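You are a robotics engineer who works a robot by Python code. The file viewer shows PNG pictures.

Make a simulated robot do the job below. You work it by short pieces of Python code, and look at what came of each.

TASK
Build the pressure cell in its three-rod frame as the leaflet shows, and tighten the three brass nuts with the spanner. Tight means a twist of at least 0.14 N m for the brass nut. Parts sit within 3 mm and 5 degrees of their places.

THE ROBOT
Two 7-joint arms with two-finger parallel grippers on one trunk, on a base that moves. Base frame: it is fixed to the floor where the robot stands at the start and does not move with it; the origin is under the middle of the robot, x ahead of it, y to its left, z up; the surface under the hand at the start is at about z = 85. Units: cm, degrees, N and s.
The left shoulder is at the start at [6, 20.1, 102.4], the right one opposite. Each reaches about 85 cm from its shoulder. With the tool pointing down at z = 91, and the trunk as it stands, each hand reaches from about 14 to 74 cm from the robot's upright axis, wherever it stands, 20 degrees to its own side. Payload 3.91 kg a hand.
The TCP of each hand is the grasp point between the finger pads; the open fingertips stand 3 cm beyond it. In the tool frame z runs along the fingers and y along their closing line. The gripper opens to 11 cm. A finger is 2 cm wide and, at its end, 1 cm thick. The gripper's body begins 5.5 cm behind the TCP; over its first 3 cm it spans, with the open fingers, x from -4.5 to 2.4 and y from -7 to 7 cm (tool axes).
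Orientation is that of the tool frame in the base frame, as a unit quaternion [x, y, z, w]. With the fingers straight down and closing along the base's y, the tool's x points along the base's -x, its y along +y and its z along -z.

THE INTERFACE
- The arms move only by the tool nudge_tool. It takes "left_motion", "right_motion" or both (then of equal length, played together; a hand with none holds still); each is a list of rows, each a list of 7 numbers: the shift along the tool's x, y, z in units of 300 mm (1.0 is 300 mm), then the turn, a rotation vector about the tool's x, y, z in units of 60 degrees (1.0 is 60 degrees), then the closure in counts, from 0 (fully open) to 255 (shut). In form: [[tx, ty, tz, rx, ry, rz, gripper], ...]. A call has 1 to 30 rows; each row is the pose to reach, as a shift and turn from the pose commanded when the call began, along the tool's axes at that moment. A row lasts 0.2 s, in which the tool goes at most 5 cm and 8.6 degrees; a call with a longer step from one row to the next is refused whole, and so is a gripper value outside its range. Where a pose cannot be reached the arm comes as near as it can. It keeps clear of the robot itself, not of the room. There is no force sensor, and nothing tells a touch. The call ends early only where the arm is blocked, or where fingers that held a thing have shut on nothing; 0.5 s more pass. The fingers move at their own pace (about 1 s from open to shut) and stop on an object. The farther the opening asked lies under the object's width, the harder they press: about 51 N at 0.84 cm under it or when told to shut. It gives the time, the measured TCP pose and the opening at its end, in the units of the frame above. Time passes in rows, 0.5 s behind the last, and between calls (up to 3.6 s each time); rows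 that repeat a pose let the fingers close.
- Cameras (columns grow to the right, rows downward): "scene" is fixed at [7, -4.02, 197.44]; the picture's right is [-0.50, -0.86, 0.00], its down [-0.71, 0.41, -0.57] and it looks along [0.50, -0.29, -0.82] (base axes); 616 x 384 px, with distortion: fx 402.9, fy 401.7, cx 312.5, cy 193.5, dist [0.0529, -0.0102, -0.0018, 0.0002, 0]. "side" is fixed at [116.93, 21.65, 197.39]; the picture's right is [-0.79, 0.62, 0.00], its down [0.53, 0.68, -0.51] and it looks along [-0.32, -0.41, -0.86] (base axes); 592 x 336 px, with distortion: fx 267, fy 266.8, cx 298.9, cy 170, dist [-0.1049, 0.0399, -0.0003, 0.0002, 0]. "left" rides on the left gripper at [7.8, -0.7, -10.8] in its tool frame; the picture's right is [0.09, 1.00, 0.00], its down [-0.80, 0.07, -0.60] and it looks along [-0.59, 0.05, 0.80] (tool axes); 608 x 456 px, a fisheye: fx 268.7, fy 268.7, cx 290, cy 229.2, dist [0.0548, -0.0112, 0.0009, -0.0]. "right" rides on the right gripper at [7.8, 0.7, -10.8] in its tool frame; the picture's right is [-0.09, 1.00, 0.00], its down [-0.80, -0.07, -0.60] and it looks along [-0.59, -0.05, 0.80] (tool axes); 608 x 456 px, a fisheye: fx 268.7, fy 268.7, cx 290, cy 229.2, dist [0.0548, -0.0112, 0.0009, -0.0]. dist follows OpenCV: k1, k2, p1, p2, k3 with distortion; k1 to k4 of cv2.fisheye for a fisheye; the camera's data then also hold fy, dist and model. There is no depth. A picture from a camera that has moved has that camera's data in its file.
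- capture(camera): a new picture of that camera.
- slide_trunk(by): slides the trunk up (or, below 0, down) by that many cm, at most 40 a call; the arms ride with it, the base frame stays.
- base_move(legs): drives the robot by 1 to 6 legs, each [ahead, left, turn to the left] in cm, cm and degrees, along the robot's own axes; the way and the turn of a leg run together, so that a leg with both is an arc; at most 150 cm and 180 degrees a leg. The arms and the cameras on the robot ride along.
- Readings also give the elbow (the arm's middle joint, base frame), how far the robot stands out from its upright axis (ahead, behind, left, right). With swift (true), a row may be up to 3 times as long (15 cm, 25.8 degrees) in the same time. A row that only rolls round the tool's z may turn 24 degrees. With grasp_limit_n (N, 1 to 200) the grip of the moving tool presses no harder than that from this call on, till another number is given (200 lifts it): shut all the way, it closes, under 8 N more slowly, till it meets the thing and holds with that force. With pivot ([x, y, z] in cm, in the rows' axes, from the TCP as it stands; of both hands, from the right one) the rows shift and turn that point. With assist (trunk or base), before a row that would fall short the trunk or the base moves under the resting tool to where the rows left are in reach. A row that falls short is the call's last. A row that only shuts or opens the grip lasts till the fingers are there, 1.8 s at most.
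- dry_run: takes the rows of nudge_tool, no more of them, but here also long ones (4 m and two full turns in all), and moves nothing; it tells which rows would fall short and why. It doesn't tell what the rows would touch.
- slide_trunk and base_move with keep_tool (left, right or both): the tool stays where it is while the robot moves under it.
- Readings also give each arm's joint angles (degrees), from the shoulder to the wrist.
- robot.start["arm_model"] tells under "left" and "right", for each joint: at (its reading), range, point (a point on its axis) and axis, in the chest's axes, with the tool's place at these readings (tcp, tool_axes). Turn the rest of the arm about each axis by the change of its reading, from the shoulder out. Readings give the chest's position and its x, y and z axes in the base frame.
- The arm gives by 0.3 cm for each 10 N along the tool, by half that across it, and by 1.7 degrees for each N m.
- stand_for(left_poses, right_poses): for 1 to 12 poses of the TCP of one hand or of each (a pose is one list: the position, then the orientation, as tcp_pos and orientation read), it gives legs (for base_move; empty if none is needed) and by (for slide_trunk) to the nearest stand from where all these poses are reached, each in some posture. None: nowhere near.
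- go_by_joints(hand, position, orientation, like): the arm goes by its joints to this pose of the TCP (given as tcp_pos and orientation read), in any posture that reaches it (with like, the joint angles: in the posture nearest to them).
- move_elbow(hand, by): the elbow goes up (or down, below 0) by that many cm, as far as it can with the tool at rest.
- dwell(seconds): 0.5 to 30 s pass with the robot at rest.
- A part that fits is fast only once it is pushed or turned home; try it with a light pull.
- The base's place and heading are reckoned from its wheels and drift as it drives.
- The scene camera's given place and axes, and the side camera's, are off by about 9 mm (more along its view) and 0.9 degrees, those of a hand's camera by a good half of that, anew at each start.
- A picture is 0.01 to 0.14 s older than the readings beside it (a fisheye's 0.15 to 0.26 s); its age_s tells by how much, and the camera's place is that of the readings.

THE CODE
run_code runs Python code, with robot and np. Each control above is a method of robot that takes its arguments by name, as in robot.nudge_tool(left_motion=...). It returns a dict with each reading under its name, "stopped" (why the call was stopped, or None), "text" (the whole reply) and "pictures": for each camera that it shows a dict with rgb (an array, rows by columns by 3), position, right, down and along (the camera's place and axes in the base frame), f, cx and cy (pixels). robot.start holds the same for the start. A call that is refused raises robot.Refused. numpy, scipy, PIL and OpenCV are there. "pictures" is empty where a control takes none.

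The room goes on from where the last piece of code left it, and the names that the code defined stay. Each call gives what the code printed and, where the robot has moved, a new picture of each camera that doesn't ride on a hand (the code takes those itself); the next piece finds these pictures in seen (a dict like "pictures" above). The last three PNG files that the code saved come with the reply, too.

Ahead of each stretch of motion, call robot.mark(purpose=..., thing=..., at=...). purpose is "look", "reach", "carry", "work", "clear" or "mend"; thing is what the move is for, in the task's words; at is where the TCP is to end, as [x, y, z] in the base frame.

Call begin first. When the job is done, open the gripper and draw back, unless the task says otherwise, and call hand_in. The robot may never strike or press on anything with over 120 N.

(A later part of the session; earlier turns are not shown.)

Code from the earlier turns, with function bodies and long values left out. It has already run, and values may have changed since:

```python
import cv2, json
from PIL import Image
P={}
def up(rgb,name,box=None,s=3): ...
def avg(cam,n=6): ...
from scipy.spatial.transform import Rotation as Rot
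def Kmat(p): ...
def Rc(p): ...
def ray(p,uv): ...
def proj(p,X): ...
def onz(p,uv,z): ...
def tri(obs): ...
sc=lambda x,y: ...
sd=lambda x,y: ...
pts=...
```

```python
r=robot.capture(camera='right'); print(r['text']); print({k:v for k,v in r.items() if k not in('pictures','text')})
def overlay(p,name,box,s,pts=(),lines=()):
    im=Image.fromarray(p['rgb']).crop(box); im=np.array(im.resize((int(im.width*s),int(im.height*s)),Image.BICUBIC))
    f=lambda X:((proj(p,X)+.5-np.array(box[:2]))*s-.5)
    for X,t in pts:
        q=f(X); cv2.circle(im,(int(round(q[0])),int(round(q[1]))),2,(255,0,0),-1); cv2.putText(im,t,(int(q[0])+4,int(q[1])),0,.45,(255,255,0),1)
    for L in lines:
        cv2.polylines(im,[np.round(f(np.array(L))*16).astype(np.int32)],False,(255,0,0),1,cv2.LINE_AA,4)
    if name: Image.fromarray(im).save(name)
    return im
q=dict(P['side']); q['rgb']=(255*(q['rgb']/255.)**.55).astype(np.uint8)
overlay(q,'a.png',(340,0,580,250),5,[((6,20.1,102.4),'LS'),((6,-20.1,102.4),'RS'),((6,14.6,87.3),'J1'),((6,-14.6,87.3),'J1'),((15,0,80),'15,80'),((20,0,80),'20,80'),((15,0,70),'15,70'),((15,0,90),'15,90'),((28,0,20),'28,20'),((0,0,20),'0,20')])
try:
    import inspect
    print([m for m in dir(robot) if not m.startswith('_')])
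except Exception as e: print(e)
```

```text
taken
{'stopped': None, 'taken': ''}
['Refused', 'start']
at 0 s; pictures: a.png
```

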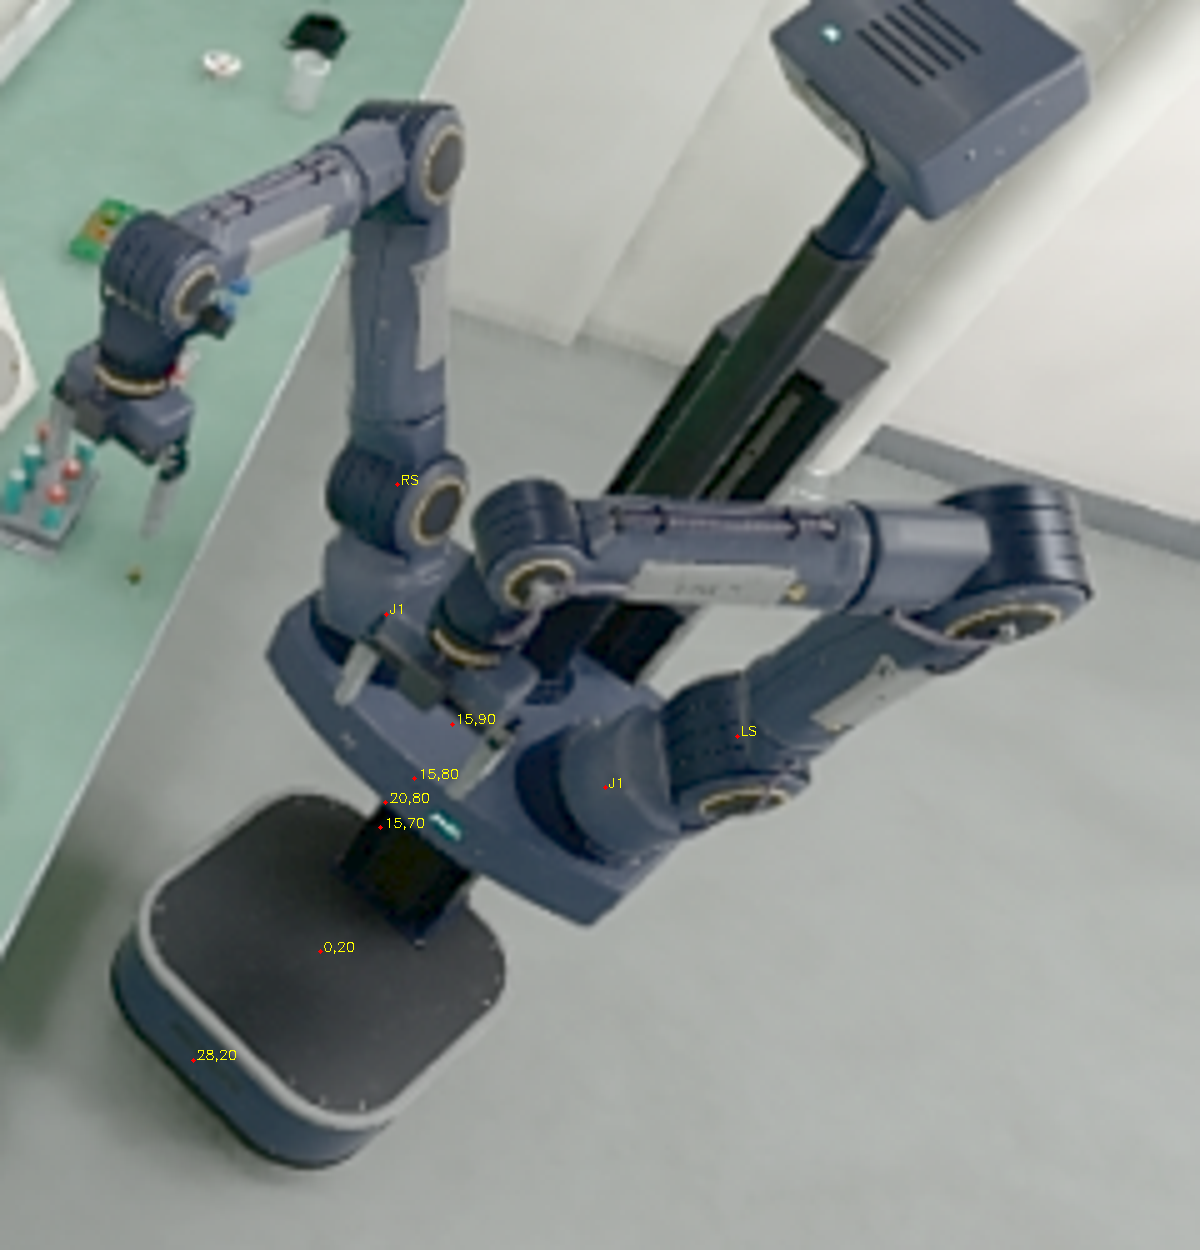

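```python
def edge_pts(p,rows,x0,x1):
    out=[]
    im=p['rgb'].astype(float); g=im[...,1]-(im[...,0]+im[...,2])/2
    for y in rows:
        xs=np.where(g[y,x0:x1]>17)[0]
        if len(xs): out.append((x0+xs.max()+.5,y))
    return np.array(out)
for c,rows,x0,x1 in [('right',range(10,170,10),200,400),('left',list(range(20,180,10))+[235,245,255],40,230),('side',range(130,320,10),250,385)]:
    E=onz(P[c],edge_pts(P[c],rows,x0,x1),85)
    k=np.polyfit(E[:,0],E[:,1],1); a=np.arctan(k[0]); print(c,np.degrees(a),-k[1]*np.cos(a),E[0],E[-1],np.std(np.polyval(k,E[:,0])-E[:,1]))
print(tri([(P['right'],(250+55.7-.5,160+45.9-.5)),(P['left'],(209/2-.5,436/2-.5))]))
# arm model
AM=robot.start['arm_model']
def fk(side,q):
    m=AM[side]; R=np.eye(3); t=np.zeros(3); pts=[]
    for i in range(7):
        a=np.array(m['axis'][i]);pt=np.array(m['point'][i]); pts.append(R@pt+t)
        Ri=Rot.from_rotvec(a/np.linalg.norm(a)*np.radians(q[i]-m['at'][i])).as_matrix()
        t=R@(pt-Ri@pt)+t; R=R@Ri
    return R@np.array(m['tcp'])+t, R@np.array(m['tool_axes']).T, np.array(pts)
from scipy.optimize import least_squares
def ik(side,p,R,q0=None):
    m=AM[side]; q0=np.array(m['at'] if q0 is None else q0,float); lo,hi=np.array(m['range']).T
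    def f(q):
        a,B,_=fk(side,q); return np.r_[a-p,20*Rot.from_matrix(B@R.T).as_rotvec(),.002*(q-q0)]
    s=least_squares(f,np.clip(q0,lo+1,hi-1),bounds=(lo,hi)); return s.x,np.linalg.norm(s.fun[:6])
R0=np.diag([-1.,1,-1])
def ori(yaw,tilt=0,roll=0):
    # yaw: heading of the tool's -x; tilt>0: fingers point outward along that heading
    return Rot.from_euler('z',yaw,degrees=True).as_matrix()@Rot.from_euler('y',-tilt,degrees=True).as_matrix()@Rot.from_euler('x',roll,degrees=True).as_matrix()@R0
for side,n,p,y,t in [('left','up',(75,23,91),0,25),('left','up',(75,23,99),0,25),('left','plate',(56,54,91),30,0),('left','plate',(56,54,100),30,0),('left','nutA',(65,26,88),0,0),('left','frame',(34,-20,95),-50,0),('right','frame',(34,-20,92),0,0),('right','low',(45,-12,90),0,0),('right','nutC',(27,-54,88),-50,0),('left','spanner',(41,6,89),0,0)]:
    q,e=ik(side,np.array(p),ori(y,t)); print(side,n,q,round(e,2),fk(side,q)[2][3])
```

```text
right 24.22726977420203 38.64237752436372 [ 26.02 -30.7   85.  ] [ 49.56 -20.13  85.  ] 0.04680482309548628
left 24.0152126479004 37.84854414851923 [ 22.43 -31.46  85.  ] [ 65.2  -12.36  85.  ] 0.0449247415081801
side 24.06131856335651 37.90892124939564 [ 29.81 -28.25  85.  ] [120.5   12.33  85.  ] 0.11169068214163681
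(array([ 56.47, -30.81,  86.88]), [0.025846584533178115, 0.02584658453316864])
left up [-29.39  33.52  -0.3    2.   -36.23  47.91  -0.77] 43.89 [22.08 21.29 29.65]
left up [-30.99  32.45  -3.53   2.   -34.37  43.44  -0.69] 49.51 [21.36 21.23 30.03]
left plate [-17.28  19.61  -6.86   2.   -48.23  64.59  -3.12] 46.57 [16.64 27.98 31.09]
left plate [-20.08  18.92  -5.01   2.   -52.84  57.57  -3.  ] 52.72 [16.11 27.66 31.35]
left nutA [-34.8   28.23  -2.3    2.   -42.58  67.96  -4.83] 44.27 [18.94 21.87 31.14]
left frame [-72.7   34.33  13.31   2.   -33.02  69.78   5.63] 46.42 [11.48 12.7  32.49]
right frame [101.07 -20.8   74.77   2.    25.82  89.19  -0.25] 41.54 [  8.12 -19.83  33.77]
right low [-61.17  24.29   1.5    2.   -53.19  82.83  12.51] 41.36 [ 12.52 -19.17  33.17]
right nutC [120.22 -12.05  58.36   2.     2.76  84.86  -8.1 ] 39.99 [  9.37 -25.67  33.2 ]
left spanner [-66.67  25.17  -6.25   2.   -40.22  85.57  22.72] 40.4 [11.51 18.32 33.29]
at 0 s; pictures: none, as the robot has not moved
```

```python
a=np.radians(24.1); U=np.array([np.cos(a),np.sin(a),0]); V=np.array([np.sin(a),-np.cos(a),0])
for k,(s1,s2) in pts.items():
    z=tri([(P['scene'],s1),(P['side'],s2)])[0][2]+.5
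    X=onz(P['side'],s2,z); print(k,X,round(X@U,1),round(X@V,1))
X=onz(P['side'],sd(328,847),85);print('support',X@U,X@V)
X=onz(P['side'],sd(100,1005),85);print('rail',X@U,X@V)
X=np.array([56.47,-30.81,0]);print('cup by hands',X@U,X@V)
for side,n,p,y,t in [('left','up',(75,23,91),0,25),('left','up',(75,23,99),0,25),('left','plate',(56,54,91),30,0),('left','plate',(56,54,100),30,0),('left','nutA',(65,26,88),0,0),('left','frame',(34,-20,95),-50,0),('right','frame',(34,-20,92),0,0),('right','low',(45,-12,90),0,0),('right','nutC',(27,-54,88),-50,0),('left','spanner',(41,6,89),0,0)]:
    q,e=ik(side,np.array(p)-[0,0,102.4],ori(y,t)); print(side,n,q,round(e,2),fk(side,q)[2][3])
```

```text
plate [133.13 -20.54  88.76] 113.1 73.1
h1 [134.37 -17.06  89.06] 115.7 70.4
h2 [135.43 -23.69  89.03] 114.0 76.9
h3 [129.31 -21.31  89.12] 109.3 72.3
up [112.9  -50.9   89.06] 82.3 92.6
nutA [111.12 -39.97  86.09] 85.1 81.9
nutB [ 92.17 -22.59  86.13] 74.9 58.3
sleeve [ 92.64 -14.38  88.73] 78.7 51.0
ring [ 87.53 -31.93  86.79] 66.9 64.9
jaw [ 79.02 -19.48  86.24] 64.2 50.0
low [ 68.71 -36.51  87.65] 47.8 61.4
cup [ 57.   -29.96  87.  ] 39.8 50.6
nutC [ 22.49 -36.92  85.19] 5.5 42.9
rod1 [ 60.03 -26.48  94.38] 44.0 48.7
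rod2 [ 58.43 -33.23  95.62] 39.8 54.2
rod3 [ 52.74 -29.64  94.94] 36.0 48.6
bl_bl [ 88.48 -35.67  85.66] 66.2 68.7
bl_tl [ 97.41 -47.78 111.69] 69.4 83.4
bl_tr [ 63.49 -72.36 111.45] 28.4 92.0
pl_tl [ 53.48 -67.93 111.31] 21.1 83.8
pl_tr [ 13.73 -80.93 111.04] -20.5 79.5
pl_br [  8.77 -67.26  84.6 ] -19.5 65.0
corner [127.39  15.73  84.58] 122.7 37.7
support 70.13995846608876 87.79695039395361
rail 94.57329515147785 96.99382706147443
cup by hands 38.96708450399946 51.182842098286855
left up [ -0.05  63.38  -0.66  40.63 -22.48  51.91   5.59] 0.0 [36.05 25.39 14.3 ]
left up [ -2.68  60.42  -0.91  32.48 -20.74  63.15   3.41] 0.0 [35.2  24.65 16.2 ]
left plate [ 27.72  51.9   -5.79  39.71 -12.91  78.36   0.6 ] 0.0 [29.38 38.99 15.39]
left plate [ 25.71  49.88  -4.93  27.74 -13.85  92.64  -0.4 ] 0.0 [29.12 38.22 16.66]
left nutA [  2.58  60.43  -1.78  46.48 -19.4   72.9    2.28] 0.0 [35.2  27.18 15.27]
left frame [-48.64  55.67  12.88  77.3  -23.02  67.29  20.24] 0.0 [24.27  7.08 25.14]
right frame [  2.98  13.65  11.23 125.43 -30.63  48.5   30.05] 0.0 [ 13.79 -31.71  30.78]
right low [ -8.76  35.18   8.   102.42 -30.56  52.62  36.47] 0.0 [ 25.08 -26.75  27.05]
right nutC [ 45.12  16.26 -11.5  103.19 -11.38  44.79   1.27] 0.0 [ 12.5  -37.49  28.25]
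left spanner [-27.13  36.94  -3.86 107.35 -22.29  46.45  40.85] 0.0 [23.9  20.79 28.6 ]
at 0 s; pictures: none, as the robot has not moved
```

```python
P0=dict(P)
c=59*U+17*V
robot.mark(purpose='reach',thing='the parts of the pressure cell',at=[float(x) for x in (c+40.3*V-31.9*U+[0,0,115])])
r=robot.base_move(legs=[[0,0,-65.9],[17,59,0]])
print(r['text']); last=r
for c in ['scene','side','left','right']:
    P[c]=avg(c); print(c,P[c]['position'],P[c]['along'])
up(P['left']['rgb'],'b.png',None,2)
up(P['right']['rgb'],'c.png',None,2)
```

```text
time_s: 6.1
left_tcp_pos: [77.57, -24.21, 111.67]
left_orientation: [0.546, 0.838, 0.001, -0.001]
left_width: 11.0
left_joint angles: [-40.0, 20.8, 1.2, 87.3, -15.4, 85.5, 44.2]
left_elbow: [88.06, 5.21, 134.97]
right_tcp_pos: [47.73, -40.4, 115.06]
right_orientation: [0.546, 0.838, 0.0, 0.0]
right_width: 11.0
right_joint angles: [9.4, 5.2, 11.1, 82.1, -21.1, 93.2, 0.5]
right_elbow: [34.57, -11.84, 133.97]
trunk travel left (down, up): [-46.8, 12.2]
robot x, y, heading: [60.39, 9.68, -65.9]
stands out: [44.9, 28.7, 31.0, 38.8]
chest position: [60.68, 9.25, 102.45]
chest axes: [[0.4048, -0.9144, -0.0019], [0.9144, 0.4048, -0.0008], [0.0015, -0.0014, 1.0]]
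scene [  7.    -4.02 197.44] [ 0.5  -0.29 -0.82]
side [116.93  21.66 197.39] [-0.32 -0.41 -0.86]
left [ 73.82 -17.36 122.51] [ 0.29 -0.52 -0.81]
right [ 45.03 -32.9  125.96] [ 0.19 -0.56 -0.8 ]
at 6 s; pictures: scene, side, b.png, c.png
```

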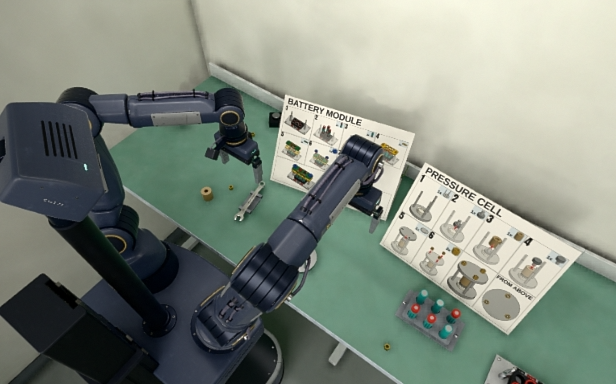

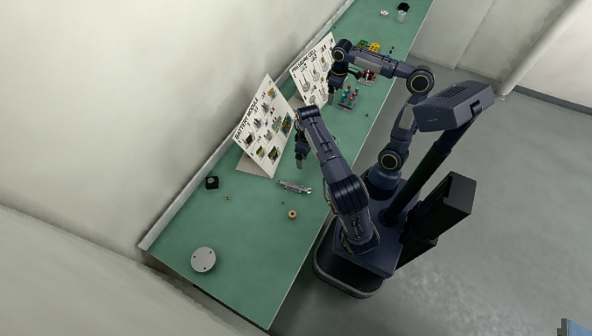

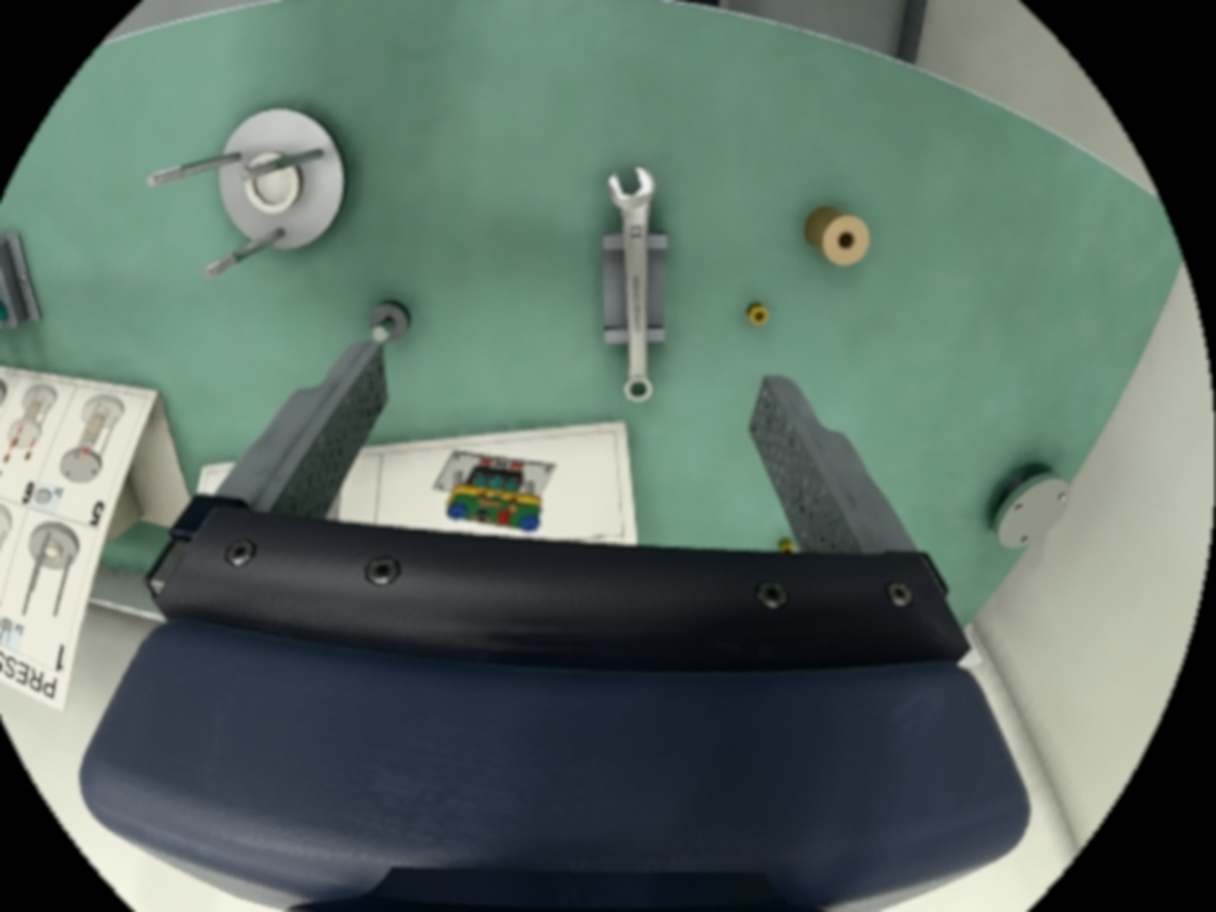

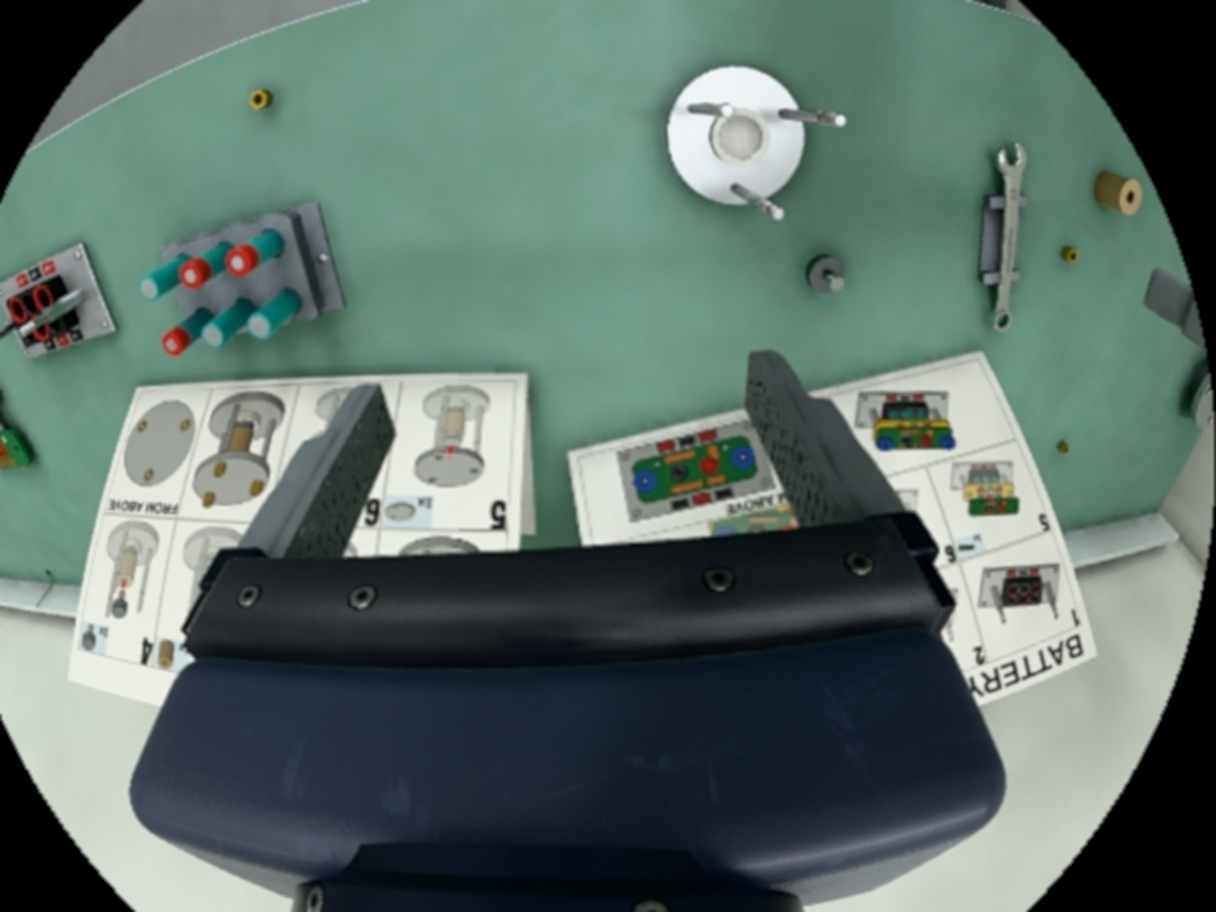

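```python
WO=np.array([60.68,9.25,0]); WR=Rot.from_euler('z',-66.12,degrees=True).as_matrix()
toW=lambda X:(np.array(X,float)-WO)@WR
toB=lambda X:[float(x) for x in (WR@np.array(X,float)+WO)]
def picW(p):
    q=dict(p); q['position']=toW(p['position'])
    for k in('right','down','along'): q[k]=np.array(p[k])@WR
    return q
def poseW(r,s): return toW(r[s+'_tcp_pos']), WR.T@Rot.from_quat(r[s+'_orientation']).as_matrix()
np.set_printoptions(precision=4)
for rr,PP in((robot.start,P0),(last,P)):
  for s in('left','right'):
    p,R=poseW(rr,s); q=picW(PP[s]); print(s,p,'cam in tool',R.T@(q['position']-p),(R.T@Rc(q)).T.ravel())
    a,B,_=fk(s,rr[s+'_joint angles']); print('   fk',toW(np.array(rr['chest position'])+np.array(rr['chest axes']).T@a), PP[s]['position'],PP[s]['along'])
print(last['left_tcp_pos'],last['left_orientation'],last['left_joint angles'])
np.set_printoptions(precision=2)
PIC={}
for s in('left','right'):
    PIC[s[0]+'1']=picW(P[s]); PIC[s[0]+'1'].update(side=s,read=poseW(last,s))
def grid(p,box,s,name=None,step=10,gam=1):
    rgb=p['rgb'] if gam==1 else (255*(p['rgb']/255.)**gam).astype(np.uint8)
    im=Image.fromarray(rgb).crop(box); im=np.array(im.resize((int(im.width*s),int(im.height*s)),Image.BICUBIC))
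    for x in range(-(-box[0]//step)*step,box[2],step):
        X=int((x+.5-box[0])*s); cv2.line(im,(X,0),(X,8),(255,0,0),1); cv2.putText(im,str(x),(X-12,20),0,.4,(255,0,0),1)
        for y in range(-(-box[1]//step)*step,box[3],step): cv2.circle(im,(X,int((y+.5-box[1])*s)),1,(255,0,0),-1)
    for y in range(-(-box[1]//step)*step,box[3],step):
        Y=int((y+.5-box[1])*s); cv2.putText(im,str(y),(0,Y+4),0,.4,(255,0,0),1)
    if name: Image.fromarray(im).save(name)
    return im
grid(PIC['l1'],(65,45,215,215),8,'a.png')
grid(PIC['r1'],(320,25,440,215),8,'b.png')
A=grid(PIC['l1'],(295,75,445,225),6);B=grid(PIC['r1'],(470,55,590,205),6); Image.fromarray(np.hstack([A,B])).save('c.png')
```

```text
left [ -2.6469 -24.0361 111.72  ] cam in tool [  7.7418  -0.68   -10.8945] [ 0.0886  0.9961 -0.0016 -0.8005  0.0703 -0.5952 -0.5927  0.054   0.8036]
   fk [ -2.6786 -24.0831 111.7985] [ 29.91   1.26 122.63] [ 0.5911  0.054  -0.8048]
right [ 29.3811 -35.2847 115.04  ] cam in tool [  7.83     0.582  -10.9989] [-0.0867  0.9962  0.0017 -0.802  -0.0688 -0.5933 -0.591  -0.0528  0.805 ]
   fk [ 29.3506 -35.3864 115.1023] [ 32.48 -31.34 126.04] [ 0.591  -0.0512 -0.8051]
left [ 37.4331   1.8988 111.67  ] cam in tool [  7.8111  -0.6568 -10.8188] [ 0.0872  0.9962  0.0009 -0.8003  0.0706 -0.5954 -0.5932  0.0512  0.8034]
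   fk [ 37.3703   2.0819 111.8869] [ 73.82 -17.36 122.51] [ 0.2861 -0.5198 -0.805 ]
right [ 40.1573 -31.9409 115.06  ] cam in tool [  7.9515   0.56   -10.9   ] [-0.0875  0.9962  0.0008 -0.8018 -0.0699 -0.5935 -0.5912 -0.0525  0.8048]
   fk [ 40.0299 -31.7761 115.1768] [ 45.03 -32.9  125.96] [ 0.1907 -0.562  -0.8048]
[77.57, -24.21, 111.67] [0.546, 0.838, 0.001, -0.001] [-40.0, 20.8, 1.2, 87.3, -15.4, 85.5, 44.2]
at 6 s; pictures: a.png, b.png, c.png
```

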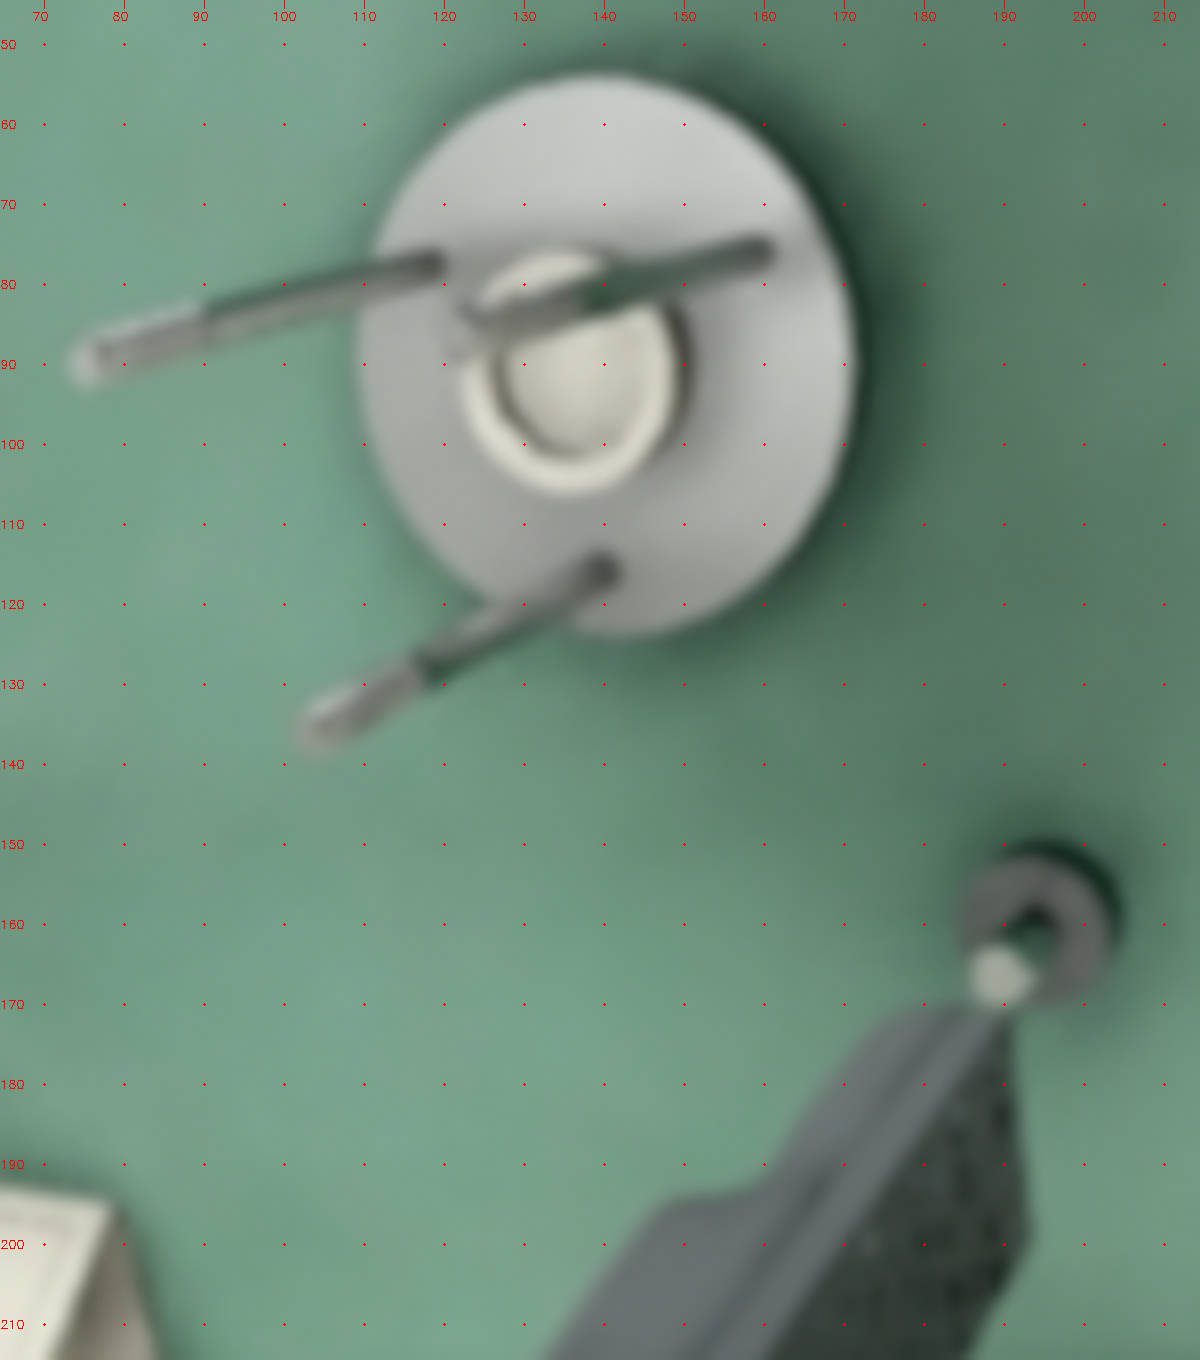

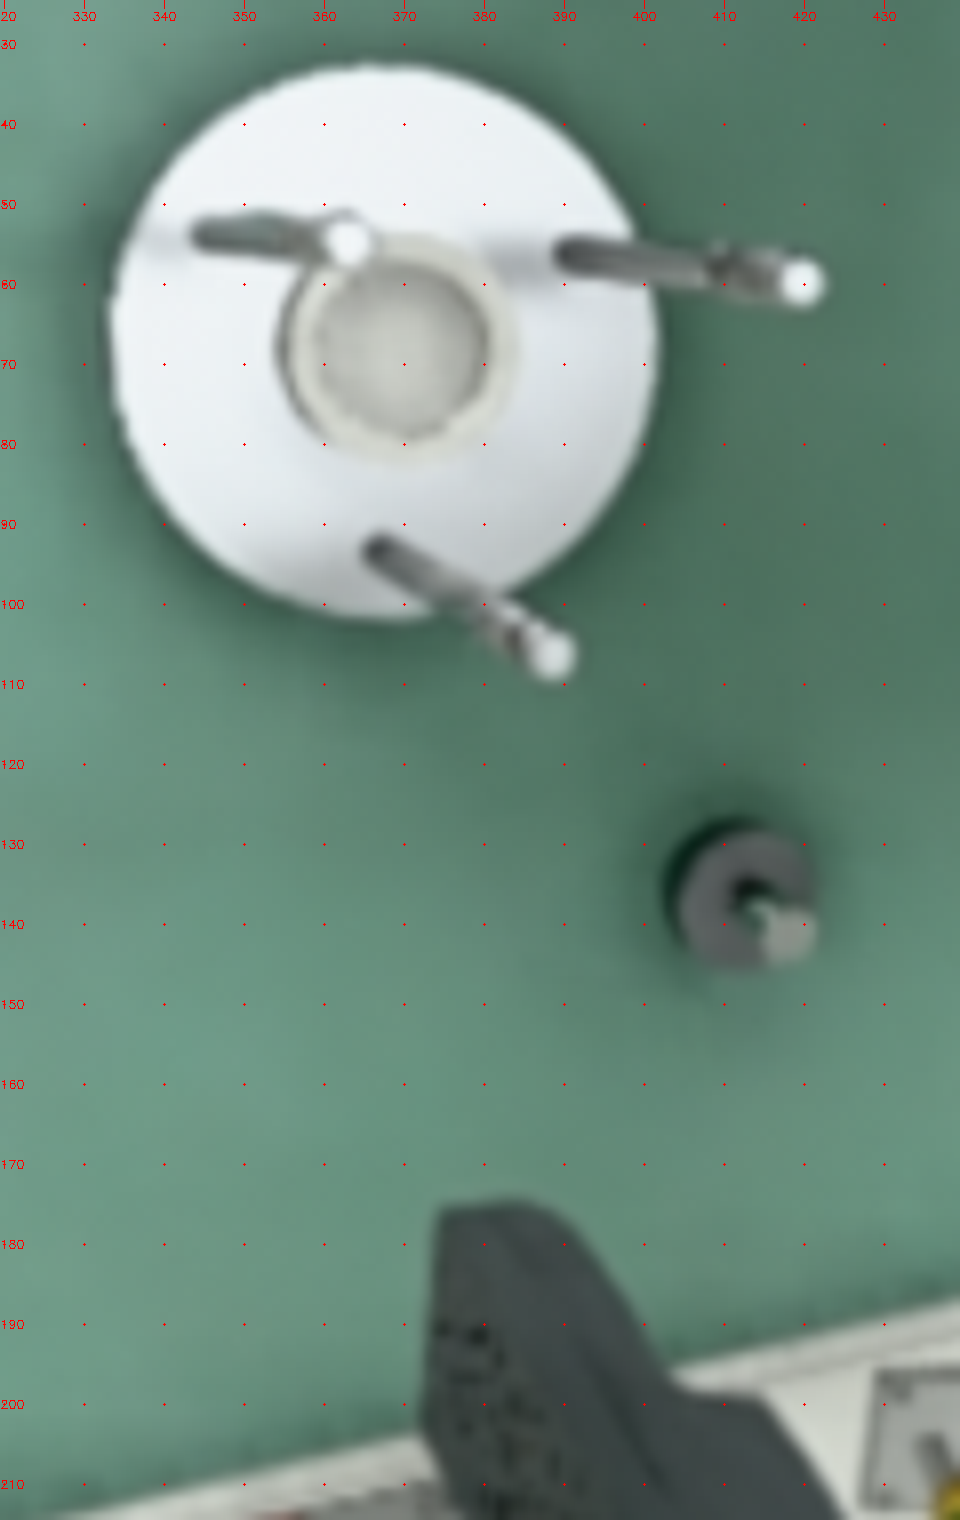

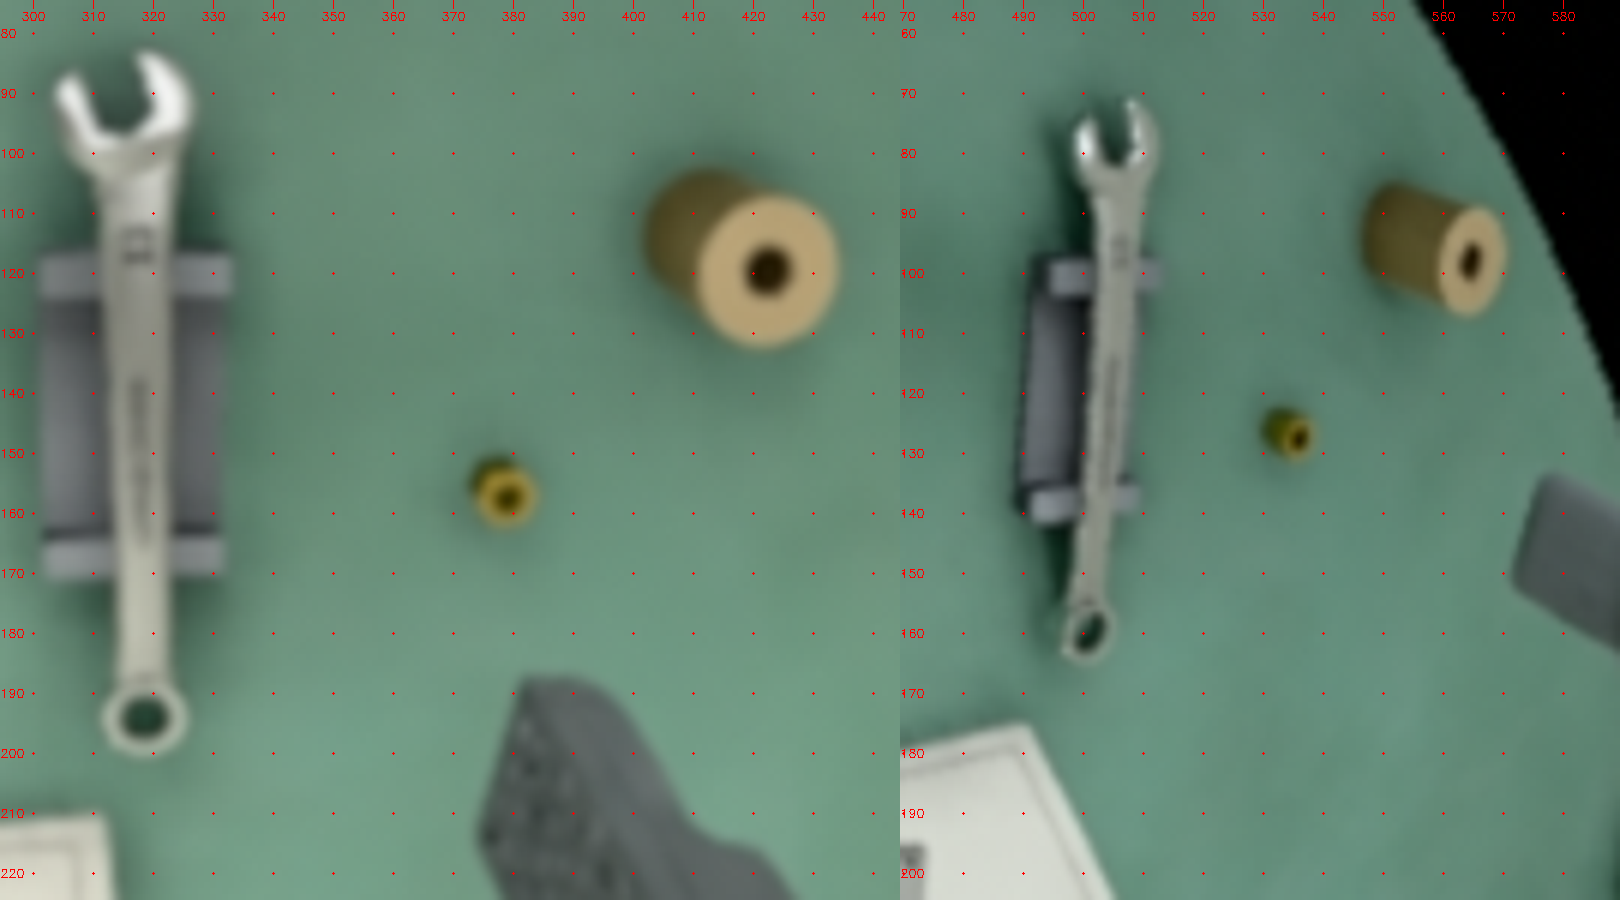

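```python
def z2(box,s): return lambda x,y:(box[0]+(x+.5)/s-.5,box[1]+(y+.5)/s-.5)
OBS={}
def ob(pic,**kw):
    for k,v in kw.items(): OBS[(pic,k)]=np.array(v,float)
fa=z2((65,45),8);fb=z2((320,25),8);fc=z2((295,75),6);fd=z2((470-150,55),6);f2=z2((0,0),2)
ob('l1',rodR=fa(88,364),rodF=fa(318,734),rodL=fa(459,335),low=fa(999,976),cup=fa(567,371),sleeve=fc(768,271),nutB=fc(507,497),ring=fc(145,718),blbl=fc(105,815),footF=fa(600,571),footL=fa(757,252),footR=fa(429,264),plbl=fa(113,1204))
ob('r1',rodR=fb(347,242),rodF=fb(553,655),rodL=fb(802,283),low=fb(790,934),cup=fb(404,347),sleeve=fd(1472,261),nutB=fd(1299,438),ring=fd(1090,631),blbl=fd(1029,722),footF=fb(380,551),footL=fb(570,254),footR=fb(208,235),plbl=f2(528,373))
for k in ['rodR','rodF','rodL','low','cup','sleeve','nutB','ring','blbl','footF','footL','footR','plbl']:
    X,e=tri([(PIC[p],OBS[(p,k)]) for p in('l1','r1')]);print(k,X,np.array(e))
CAM0={}
for s,sg in(('left',1),('right',-1)):
    Rn=np.array([[.0875*sg,.9962,0],[-.801,.0703*sg,-.5945],[-.5922,.052*sg,.8041]]).T;u_,_,v_=np.linalg.svd(Rn)
    CAM0[s]=(np.array([7.8,-.7*sg,-10.8]),u_@v_)
def toolpic(p,cam):
    q=dict(p);q['position']=cam[0];q['right'],q['down'],q['along']=cam[1].T;return q
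ims=[]
for s in('left','right'):
    L=[[(1,y,-3),(1,y,0),(1,y,3),(-1,y,3),(-1,y,0),(-1,y,-3)] for y in(-5.5,5.5)]+[[(1,y,3),(1,y*6.5/5.5,3)] for y in(-5.5,5.5)]
    ims.append(overlay(toolpic(PIC[s[0]+'1'],CAM0[s]),None,(70,160,490,320),4,[((0,0,0),'tcp'),((0,0,3),'tip')],L))
Image.fromarray(np.vstack(ims)).save('a.png')
```

```text
rodR [ 32.41 -23.49  94.61] [0.1 0.1]
rodF [ 38.43 -20.34  94.5 ] [0.06 0.06]
rodL [ 32.72 -16.72  94.61] [0.1 0.1]
low [ 45.59 -12.26  86.88] [0.06 0.06]
cup [ 34.45 -20.23  85.73] [0.04 0.04]
sleeve [35.27 20.43 86.51] [0.14 0.14]
nutB [42.65 16.15 84.23] [0.18 0.18]
ring [49.53  7.51 85.25] [0.21 0.21]
blbl [53.39  7.03 84.02] [0.21 0.21]
footF [ 38.36 -20.46  84.93] [0.02 0.02]
footL [ 32.67 -16.76  84.7 ] [0.05 0.05]
footR [ 32.37 -23.55  84.79] [0.09 0.09]
plbl [ 53.   -37.82  84.48] [0.06 0.06]
at 6 s; pictures: a.png
```

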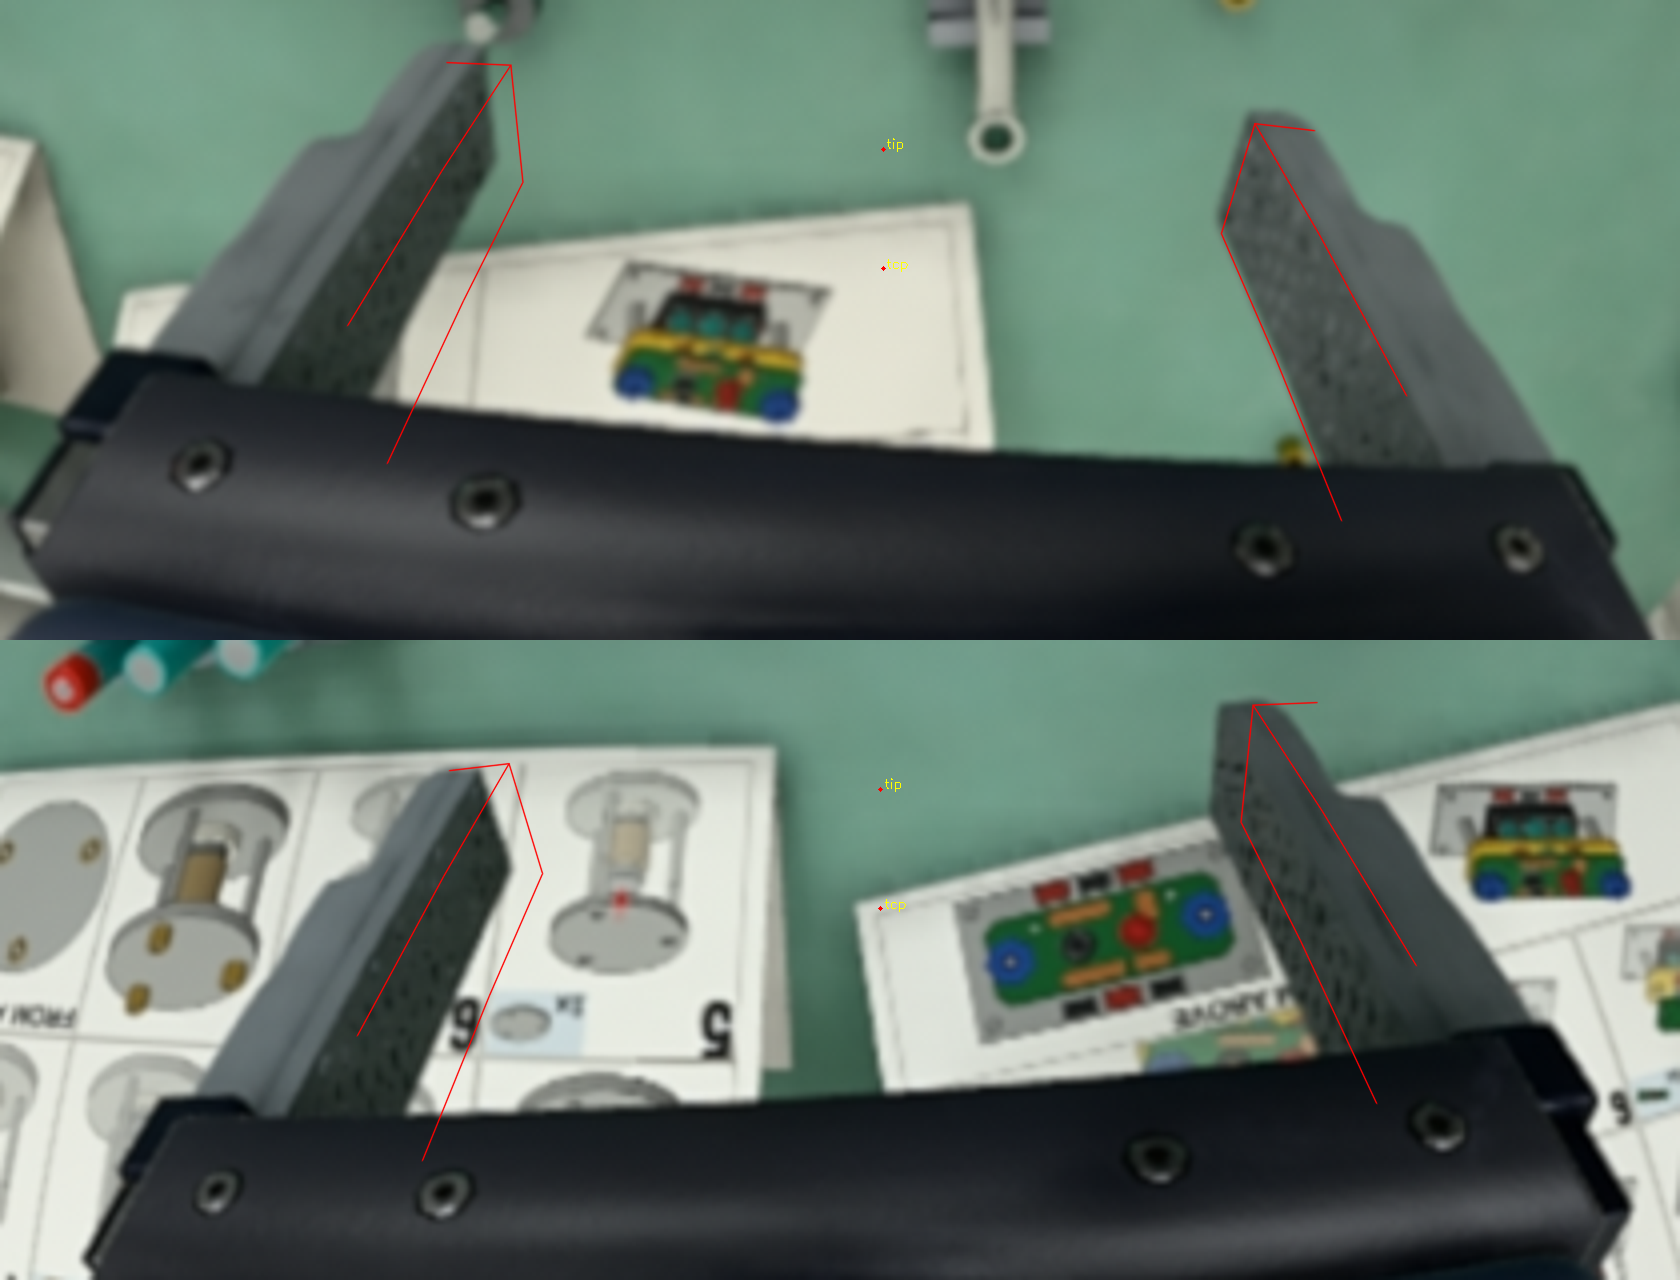

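```python
def blob(p,uv,r=3,dark=True,ch=None,it=4):
    g=p['rgb'].astype(float); g=g.mean(2) if ch is None else g@np.array(ch,float)
    uv=np.array(uv,float)
    for i in range(it):
        yy,xx=np.mgrid[-r:r+.01:.25,-r:r+.01:.25]; m=np.hypot(xx,yy)<=r
        v=cv2.remap(g.astype(np.float32),(xx+uv[0]).astype(np.float32),(yy+uv[1]).astype(np.float32),cv2.INTER_CUBIC)
        if dark: v=-v
        ring=np.percentile(v[m&(np.hypot(xx,yy)>r-.5)],85); w=np.clip(v-(ring+.2*(v[m].max()-ring)),0,None)*m
        uv=uv+[(w*xx).sum()/w.sum(),(w*yy).sum()/w.sum()]
    return uv
g=z2((70,160),4)
GOBS={}
for s,L in(('left',[(199,463),(485,500),(1264,547),(1519,545)]),('right',[(216,550),(443,553),(1159,516),(1440,485)])):
    for i,q in enumerate(L):
        GOBS[(s,'s',i)]=blob(PIC[s[0]+'1'],g(*q),4.5); print(g(*q),GOBS[(s,'s',i)])
for s,L in(('left',[(483,42),(497,160),(1248,110),(1216,218)]),('right',[(479,128),(512,232),(1218,63),(1210,177)])):
    for i,q in enumerate(L): GOBS[(s,'t',i)]=np.array(g(*q))
for s in('left','right'):
    PIC[s[0]+'0']=picW(P0[s]); PIC[s[0]+'0'].update(side=s,read=poseW(robot.start,s),odo=True)
fe=z2((250,160),10)
ob('r0',rodF=fe(356,868),rodL=fe(793,882),low=fe(254,1022),cup=fe(557,461),footR=fe(570,240),footF=fe(357,523),footL=fe(729,537),plbl=f2(330,348),blbr=f2(291,414),bolt=f2(329,113))
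ob('l0',cup=f2(209,436),plbl=f2(33,350),blbr=f2(19,395))
ob('r1',blbr=f2(568,452),bolt=f2(323,258),nutA=f2(1064,448),nutC=f2(259,99))
ob('l1',blbr=f2(202,466),nutA=f2(788,547))
del OBS[('r0','bolt')],OBS[('r1','bolt')]
HE={'left':np.zeros(6),'right':np.zeros(6)}; ODO=np.zeros(3)
def corr(p,he=None,odo=None,d=None):
    he=HE[p['side']] if he is None else he; odo=ODO if odo is None else odo
    R=Rc(p); t=p['position']+R@he[:3]; R=R@Rot.from_rotvec(he[3:]).as_matrix()
    if p.get('odo'):
        Z=Rot.from_euler('z',odo[2]).as_matrix(); t=Z@t+[odo[0],odo[1],0]; R=Z@R
    if d is not None: t=t+d[:3]; R=Rot.from_rotvec(d[3:]).as_matrix()@R
    q=dict(p); q['position']=t; q['right'],q['down'],q['along']=R.T; return q
def tcam(s,he=None): 
    q=toolpic(PIC[s[0]+'1'],CAM0[s]); return corr(q,he)
PT={}
def BA(sp=.02,sr=.0005,extra=None,verbose=True):
    global ODO,GP
    from collections import Counter
    cnt=Counter(k for _,k in OBS); names=[k for k in cnt if cnt[k]>1]; pics=sorted({p for p,k in OBS if k in names})
    X0=[tri([(corr(PIC[p]),uv) for (p,kk),uv in OBS.items() if kk==k])[0] for k in names]
    idx={p:[names.index(k) for (pp,k) in OBS if pp==p and k in names] for p in pics}; uvs={p:np.array([OBS[(p,names[i])] for i in idx[p]]) for p in pics}
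    n0=23;n1=n0+3*len(names)
    x0=np.r_[HE['left'],HE['right'],ODO,2.4,-5.9,3,5,1,-1,5.5,3,np.ravel(X0),np.zeros(6*len(pics))]
    def f(x,rep=False):
        he={'left':x[:6],'right':x[6:12]};X=x[n0:n1].reshape(-1,3);D=x[n1:].reshape(-1,6);gp=x[15:23];res=[]
        for j,p in enumerate(pics):
            e=proj(corr(PIC[p],he[PIC[p]['side']],x[12:15],D[j]),X[idx[p]])-uvs[p]; res.append(e.ravel()/.35)
            if rep: print(p,'rms %.2f'%np.sqrt((e**2).mean()),D[j,:3],{names[i]:e[n].round(1).tolist() for n,i in enumerate(idx[p]) if np.abs(e[n]).max()>.8})
        for s in he:
            G=np.array([(gp[0],y,gp[1]) for y in(-gp[3],-gp[2],gp[2],gp[3])]+[(xx,y,gp[7]) for y in(-gp[6],gp[6]) for xx in gp[4:6]])
            e=proj(tcam(s,he[s]),G)-np.array([GOBS[(s,k,i)] for k in 'st' for i in range(4)]); res.append(e.ravel()/.4)
            if rep: print(s,'gripper rms %.2f'%np.sqrt((e**2).mean()))
            res.append(he[s]/np.r_[[.4]*3,[.008]*3])
        res+= [(gp[4:]-[1,-1,5.5,3])/[.04,.04,.02,.05],[(gp[4]+gp[5])/.02],(D/np.r_[[sp]*3,[sr]*3]).ravel(),x[12:15]/[3,3,.05]]
        if extra: res.append(extra(dict(zip(names,X))))
        return np.concatenate(res)
    s=least_squares(f,x0,loss='soft_l1',f_scale=2,x_scale='jac'); x=s.x
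    sd_=np.sqrt(np.diag(np.linalg.pinv(s.jac.T@s.jac)))
    HE['left'],HE['right'],ODO,GP=x[:6],x[6:12],x[12:15],x[15:23]; PT.update(zip(names,x[n0:n1].reshape(-1,3)))
    for j,p in enumerate(pics): PIC[p]['d']=x[n1:].reshape(-1,6)[j]
    if verbose:
        f(x,True)
        for i,k in enumerate(names): print(k,PT[k],sd_[n0+3*i:n0+3*i+3])
    for i,k in enumerate(HE): print(k,HE[k][:3],np.degrees(HE[k][3:]),'+-',sd_[6*i:6*i+3],np.degrees(sd_[6*i+3:6*i+6]))
    print('odo',ODO,'gp',GP)
def ex(X):
    r=[]
    for k in 'RFL': r+=list((X['rod'+k]-X['foot'+k])[:2]/.03)
    for k in 'FL': r+=[(X['rod'+k][2]-X['rodR'][2])/.02,(X['foot'+k][2]-X['footR'][2])/.02]
    return np.array(r)
BA(extra=ex)
```

```text
(119.375, 275.375) [119.55 275.14]
(190.875, 284.625) [190.85 284.48]
(385.625, 296.375) [385.72 296.28]
(449.375, 295.875) [449.26 296.01]
(123.625, 297.125) [123.65 296.86]
(180.375, 297.875) [180.55 297.43]
(359.375, 288.625) [358.91 288.53]
(429.625, 280.875) [429.26 280.59]
l0 rms 0.65 [-0.01  0.   -0.01] {'cup': [1.3, -0.2]}
l1 rms 0.26 [-0.02 -0.01  0.01] {'rodF': [-1.0, 0.0]}
r0 rms 0.23 [ 0.01 -0.   -0.  ] {}
r1 rms 0.15 [0.02 0.01 0.  ] {}
left gripper rms 0.36
right gripper rms 0.24
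rodR [ 32.74 -22.87  94.75] [0.07 0.04 0.11]
rodF [ 38.69 -19.75  94.74] [0.07 0.05 0.11]
rodL [ 33.04 -16.14  94.76] [0.07 0.04 0.11]
low [ 45.84 -11.69  87.11] [0.1  0.06 0.15]
cup [ 34.78 -19.63  86.07] [0.08 0.05 0.15]
sleeve [35.46 20.1  87.51] [0.1  0.19 0.29]
nutB [42.74 16.13 85.02] [0.13 0.16 0.28]
ring [49.61  7.79 85.78] [0.14 0.1  0.23]
blbl [53.47  7.38 84.49] [0.16 0.1  0.24]
footF [ 38.69 -19.78  85.1 ] [0.08 0.05 0.14]
footL [ 33.03 -16.14  85.1 ] [0.07 0.05 0.14]
footR [ 32.73 -22.88  85.1 ] [0.07 0.05 0.14]
plbl [ 53.5  -37.31  84.22] [0.14 0.1  0.21]
blbr [ 62.24 -34.68  84.26] [0.18 0.11 0.23]
nutA [67.22 26.95 84.36] [0.32 0.29 0.35]
left [0.14 0.23 0.5 ] [ 0.14  0.37 -0.23] +- [0.02 0.05 0.07] [0.15 0.08 0.06]
right [ 0.46 -0.04 -0.07] [-0.31  0.1   0.34] +- [0.03 0.05 0.07] [0.15 0.11 0.06]
odo [ 0.29 -0.02 -0.02] gp [ 2.14 -6.13  2.55  4.65  0.96 -0.96  5.5   3.  ]
at 6 s; pictures: none, as the robot has not moved
```

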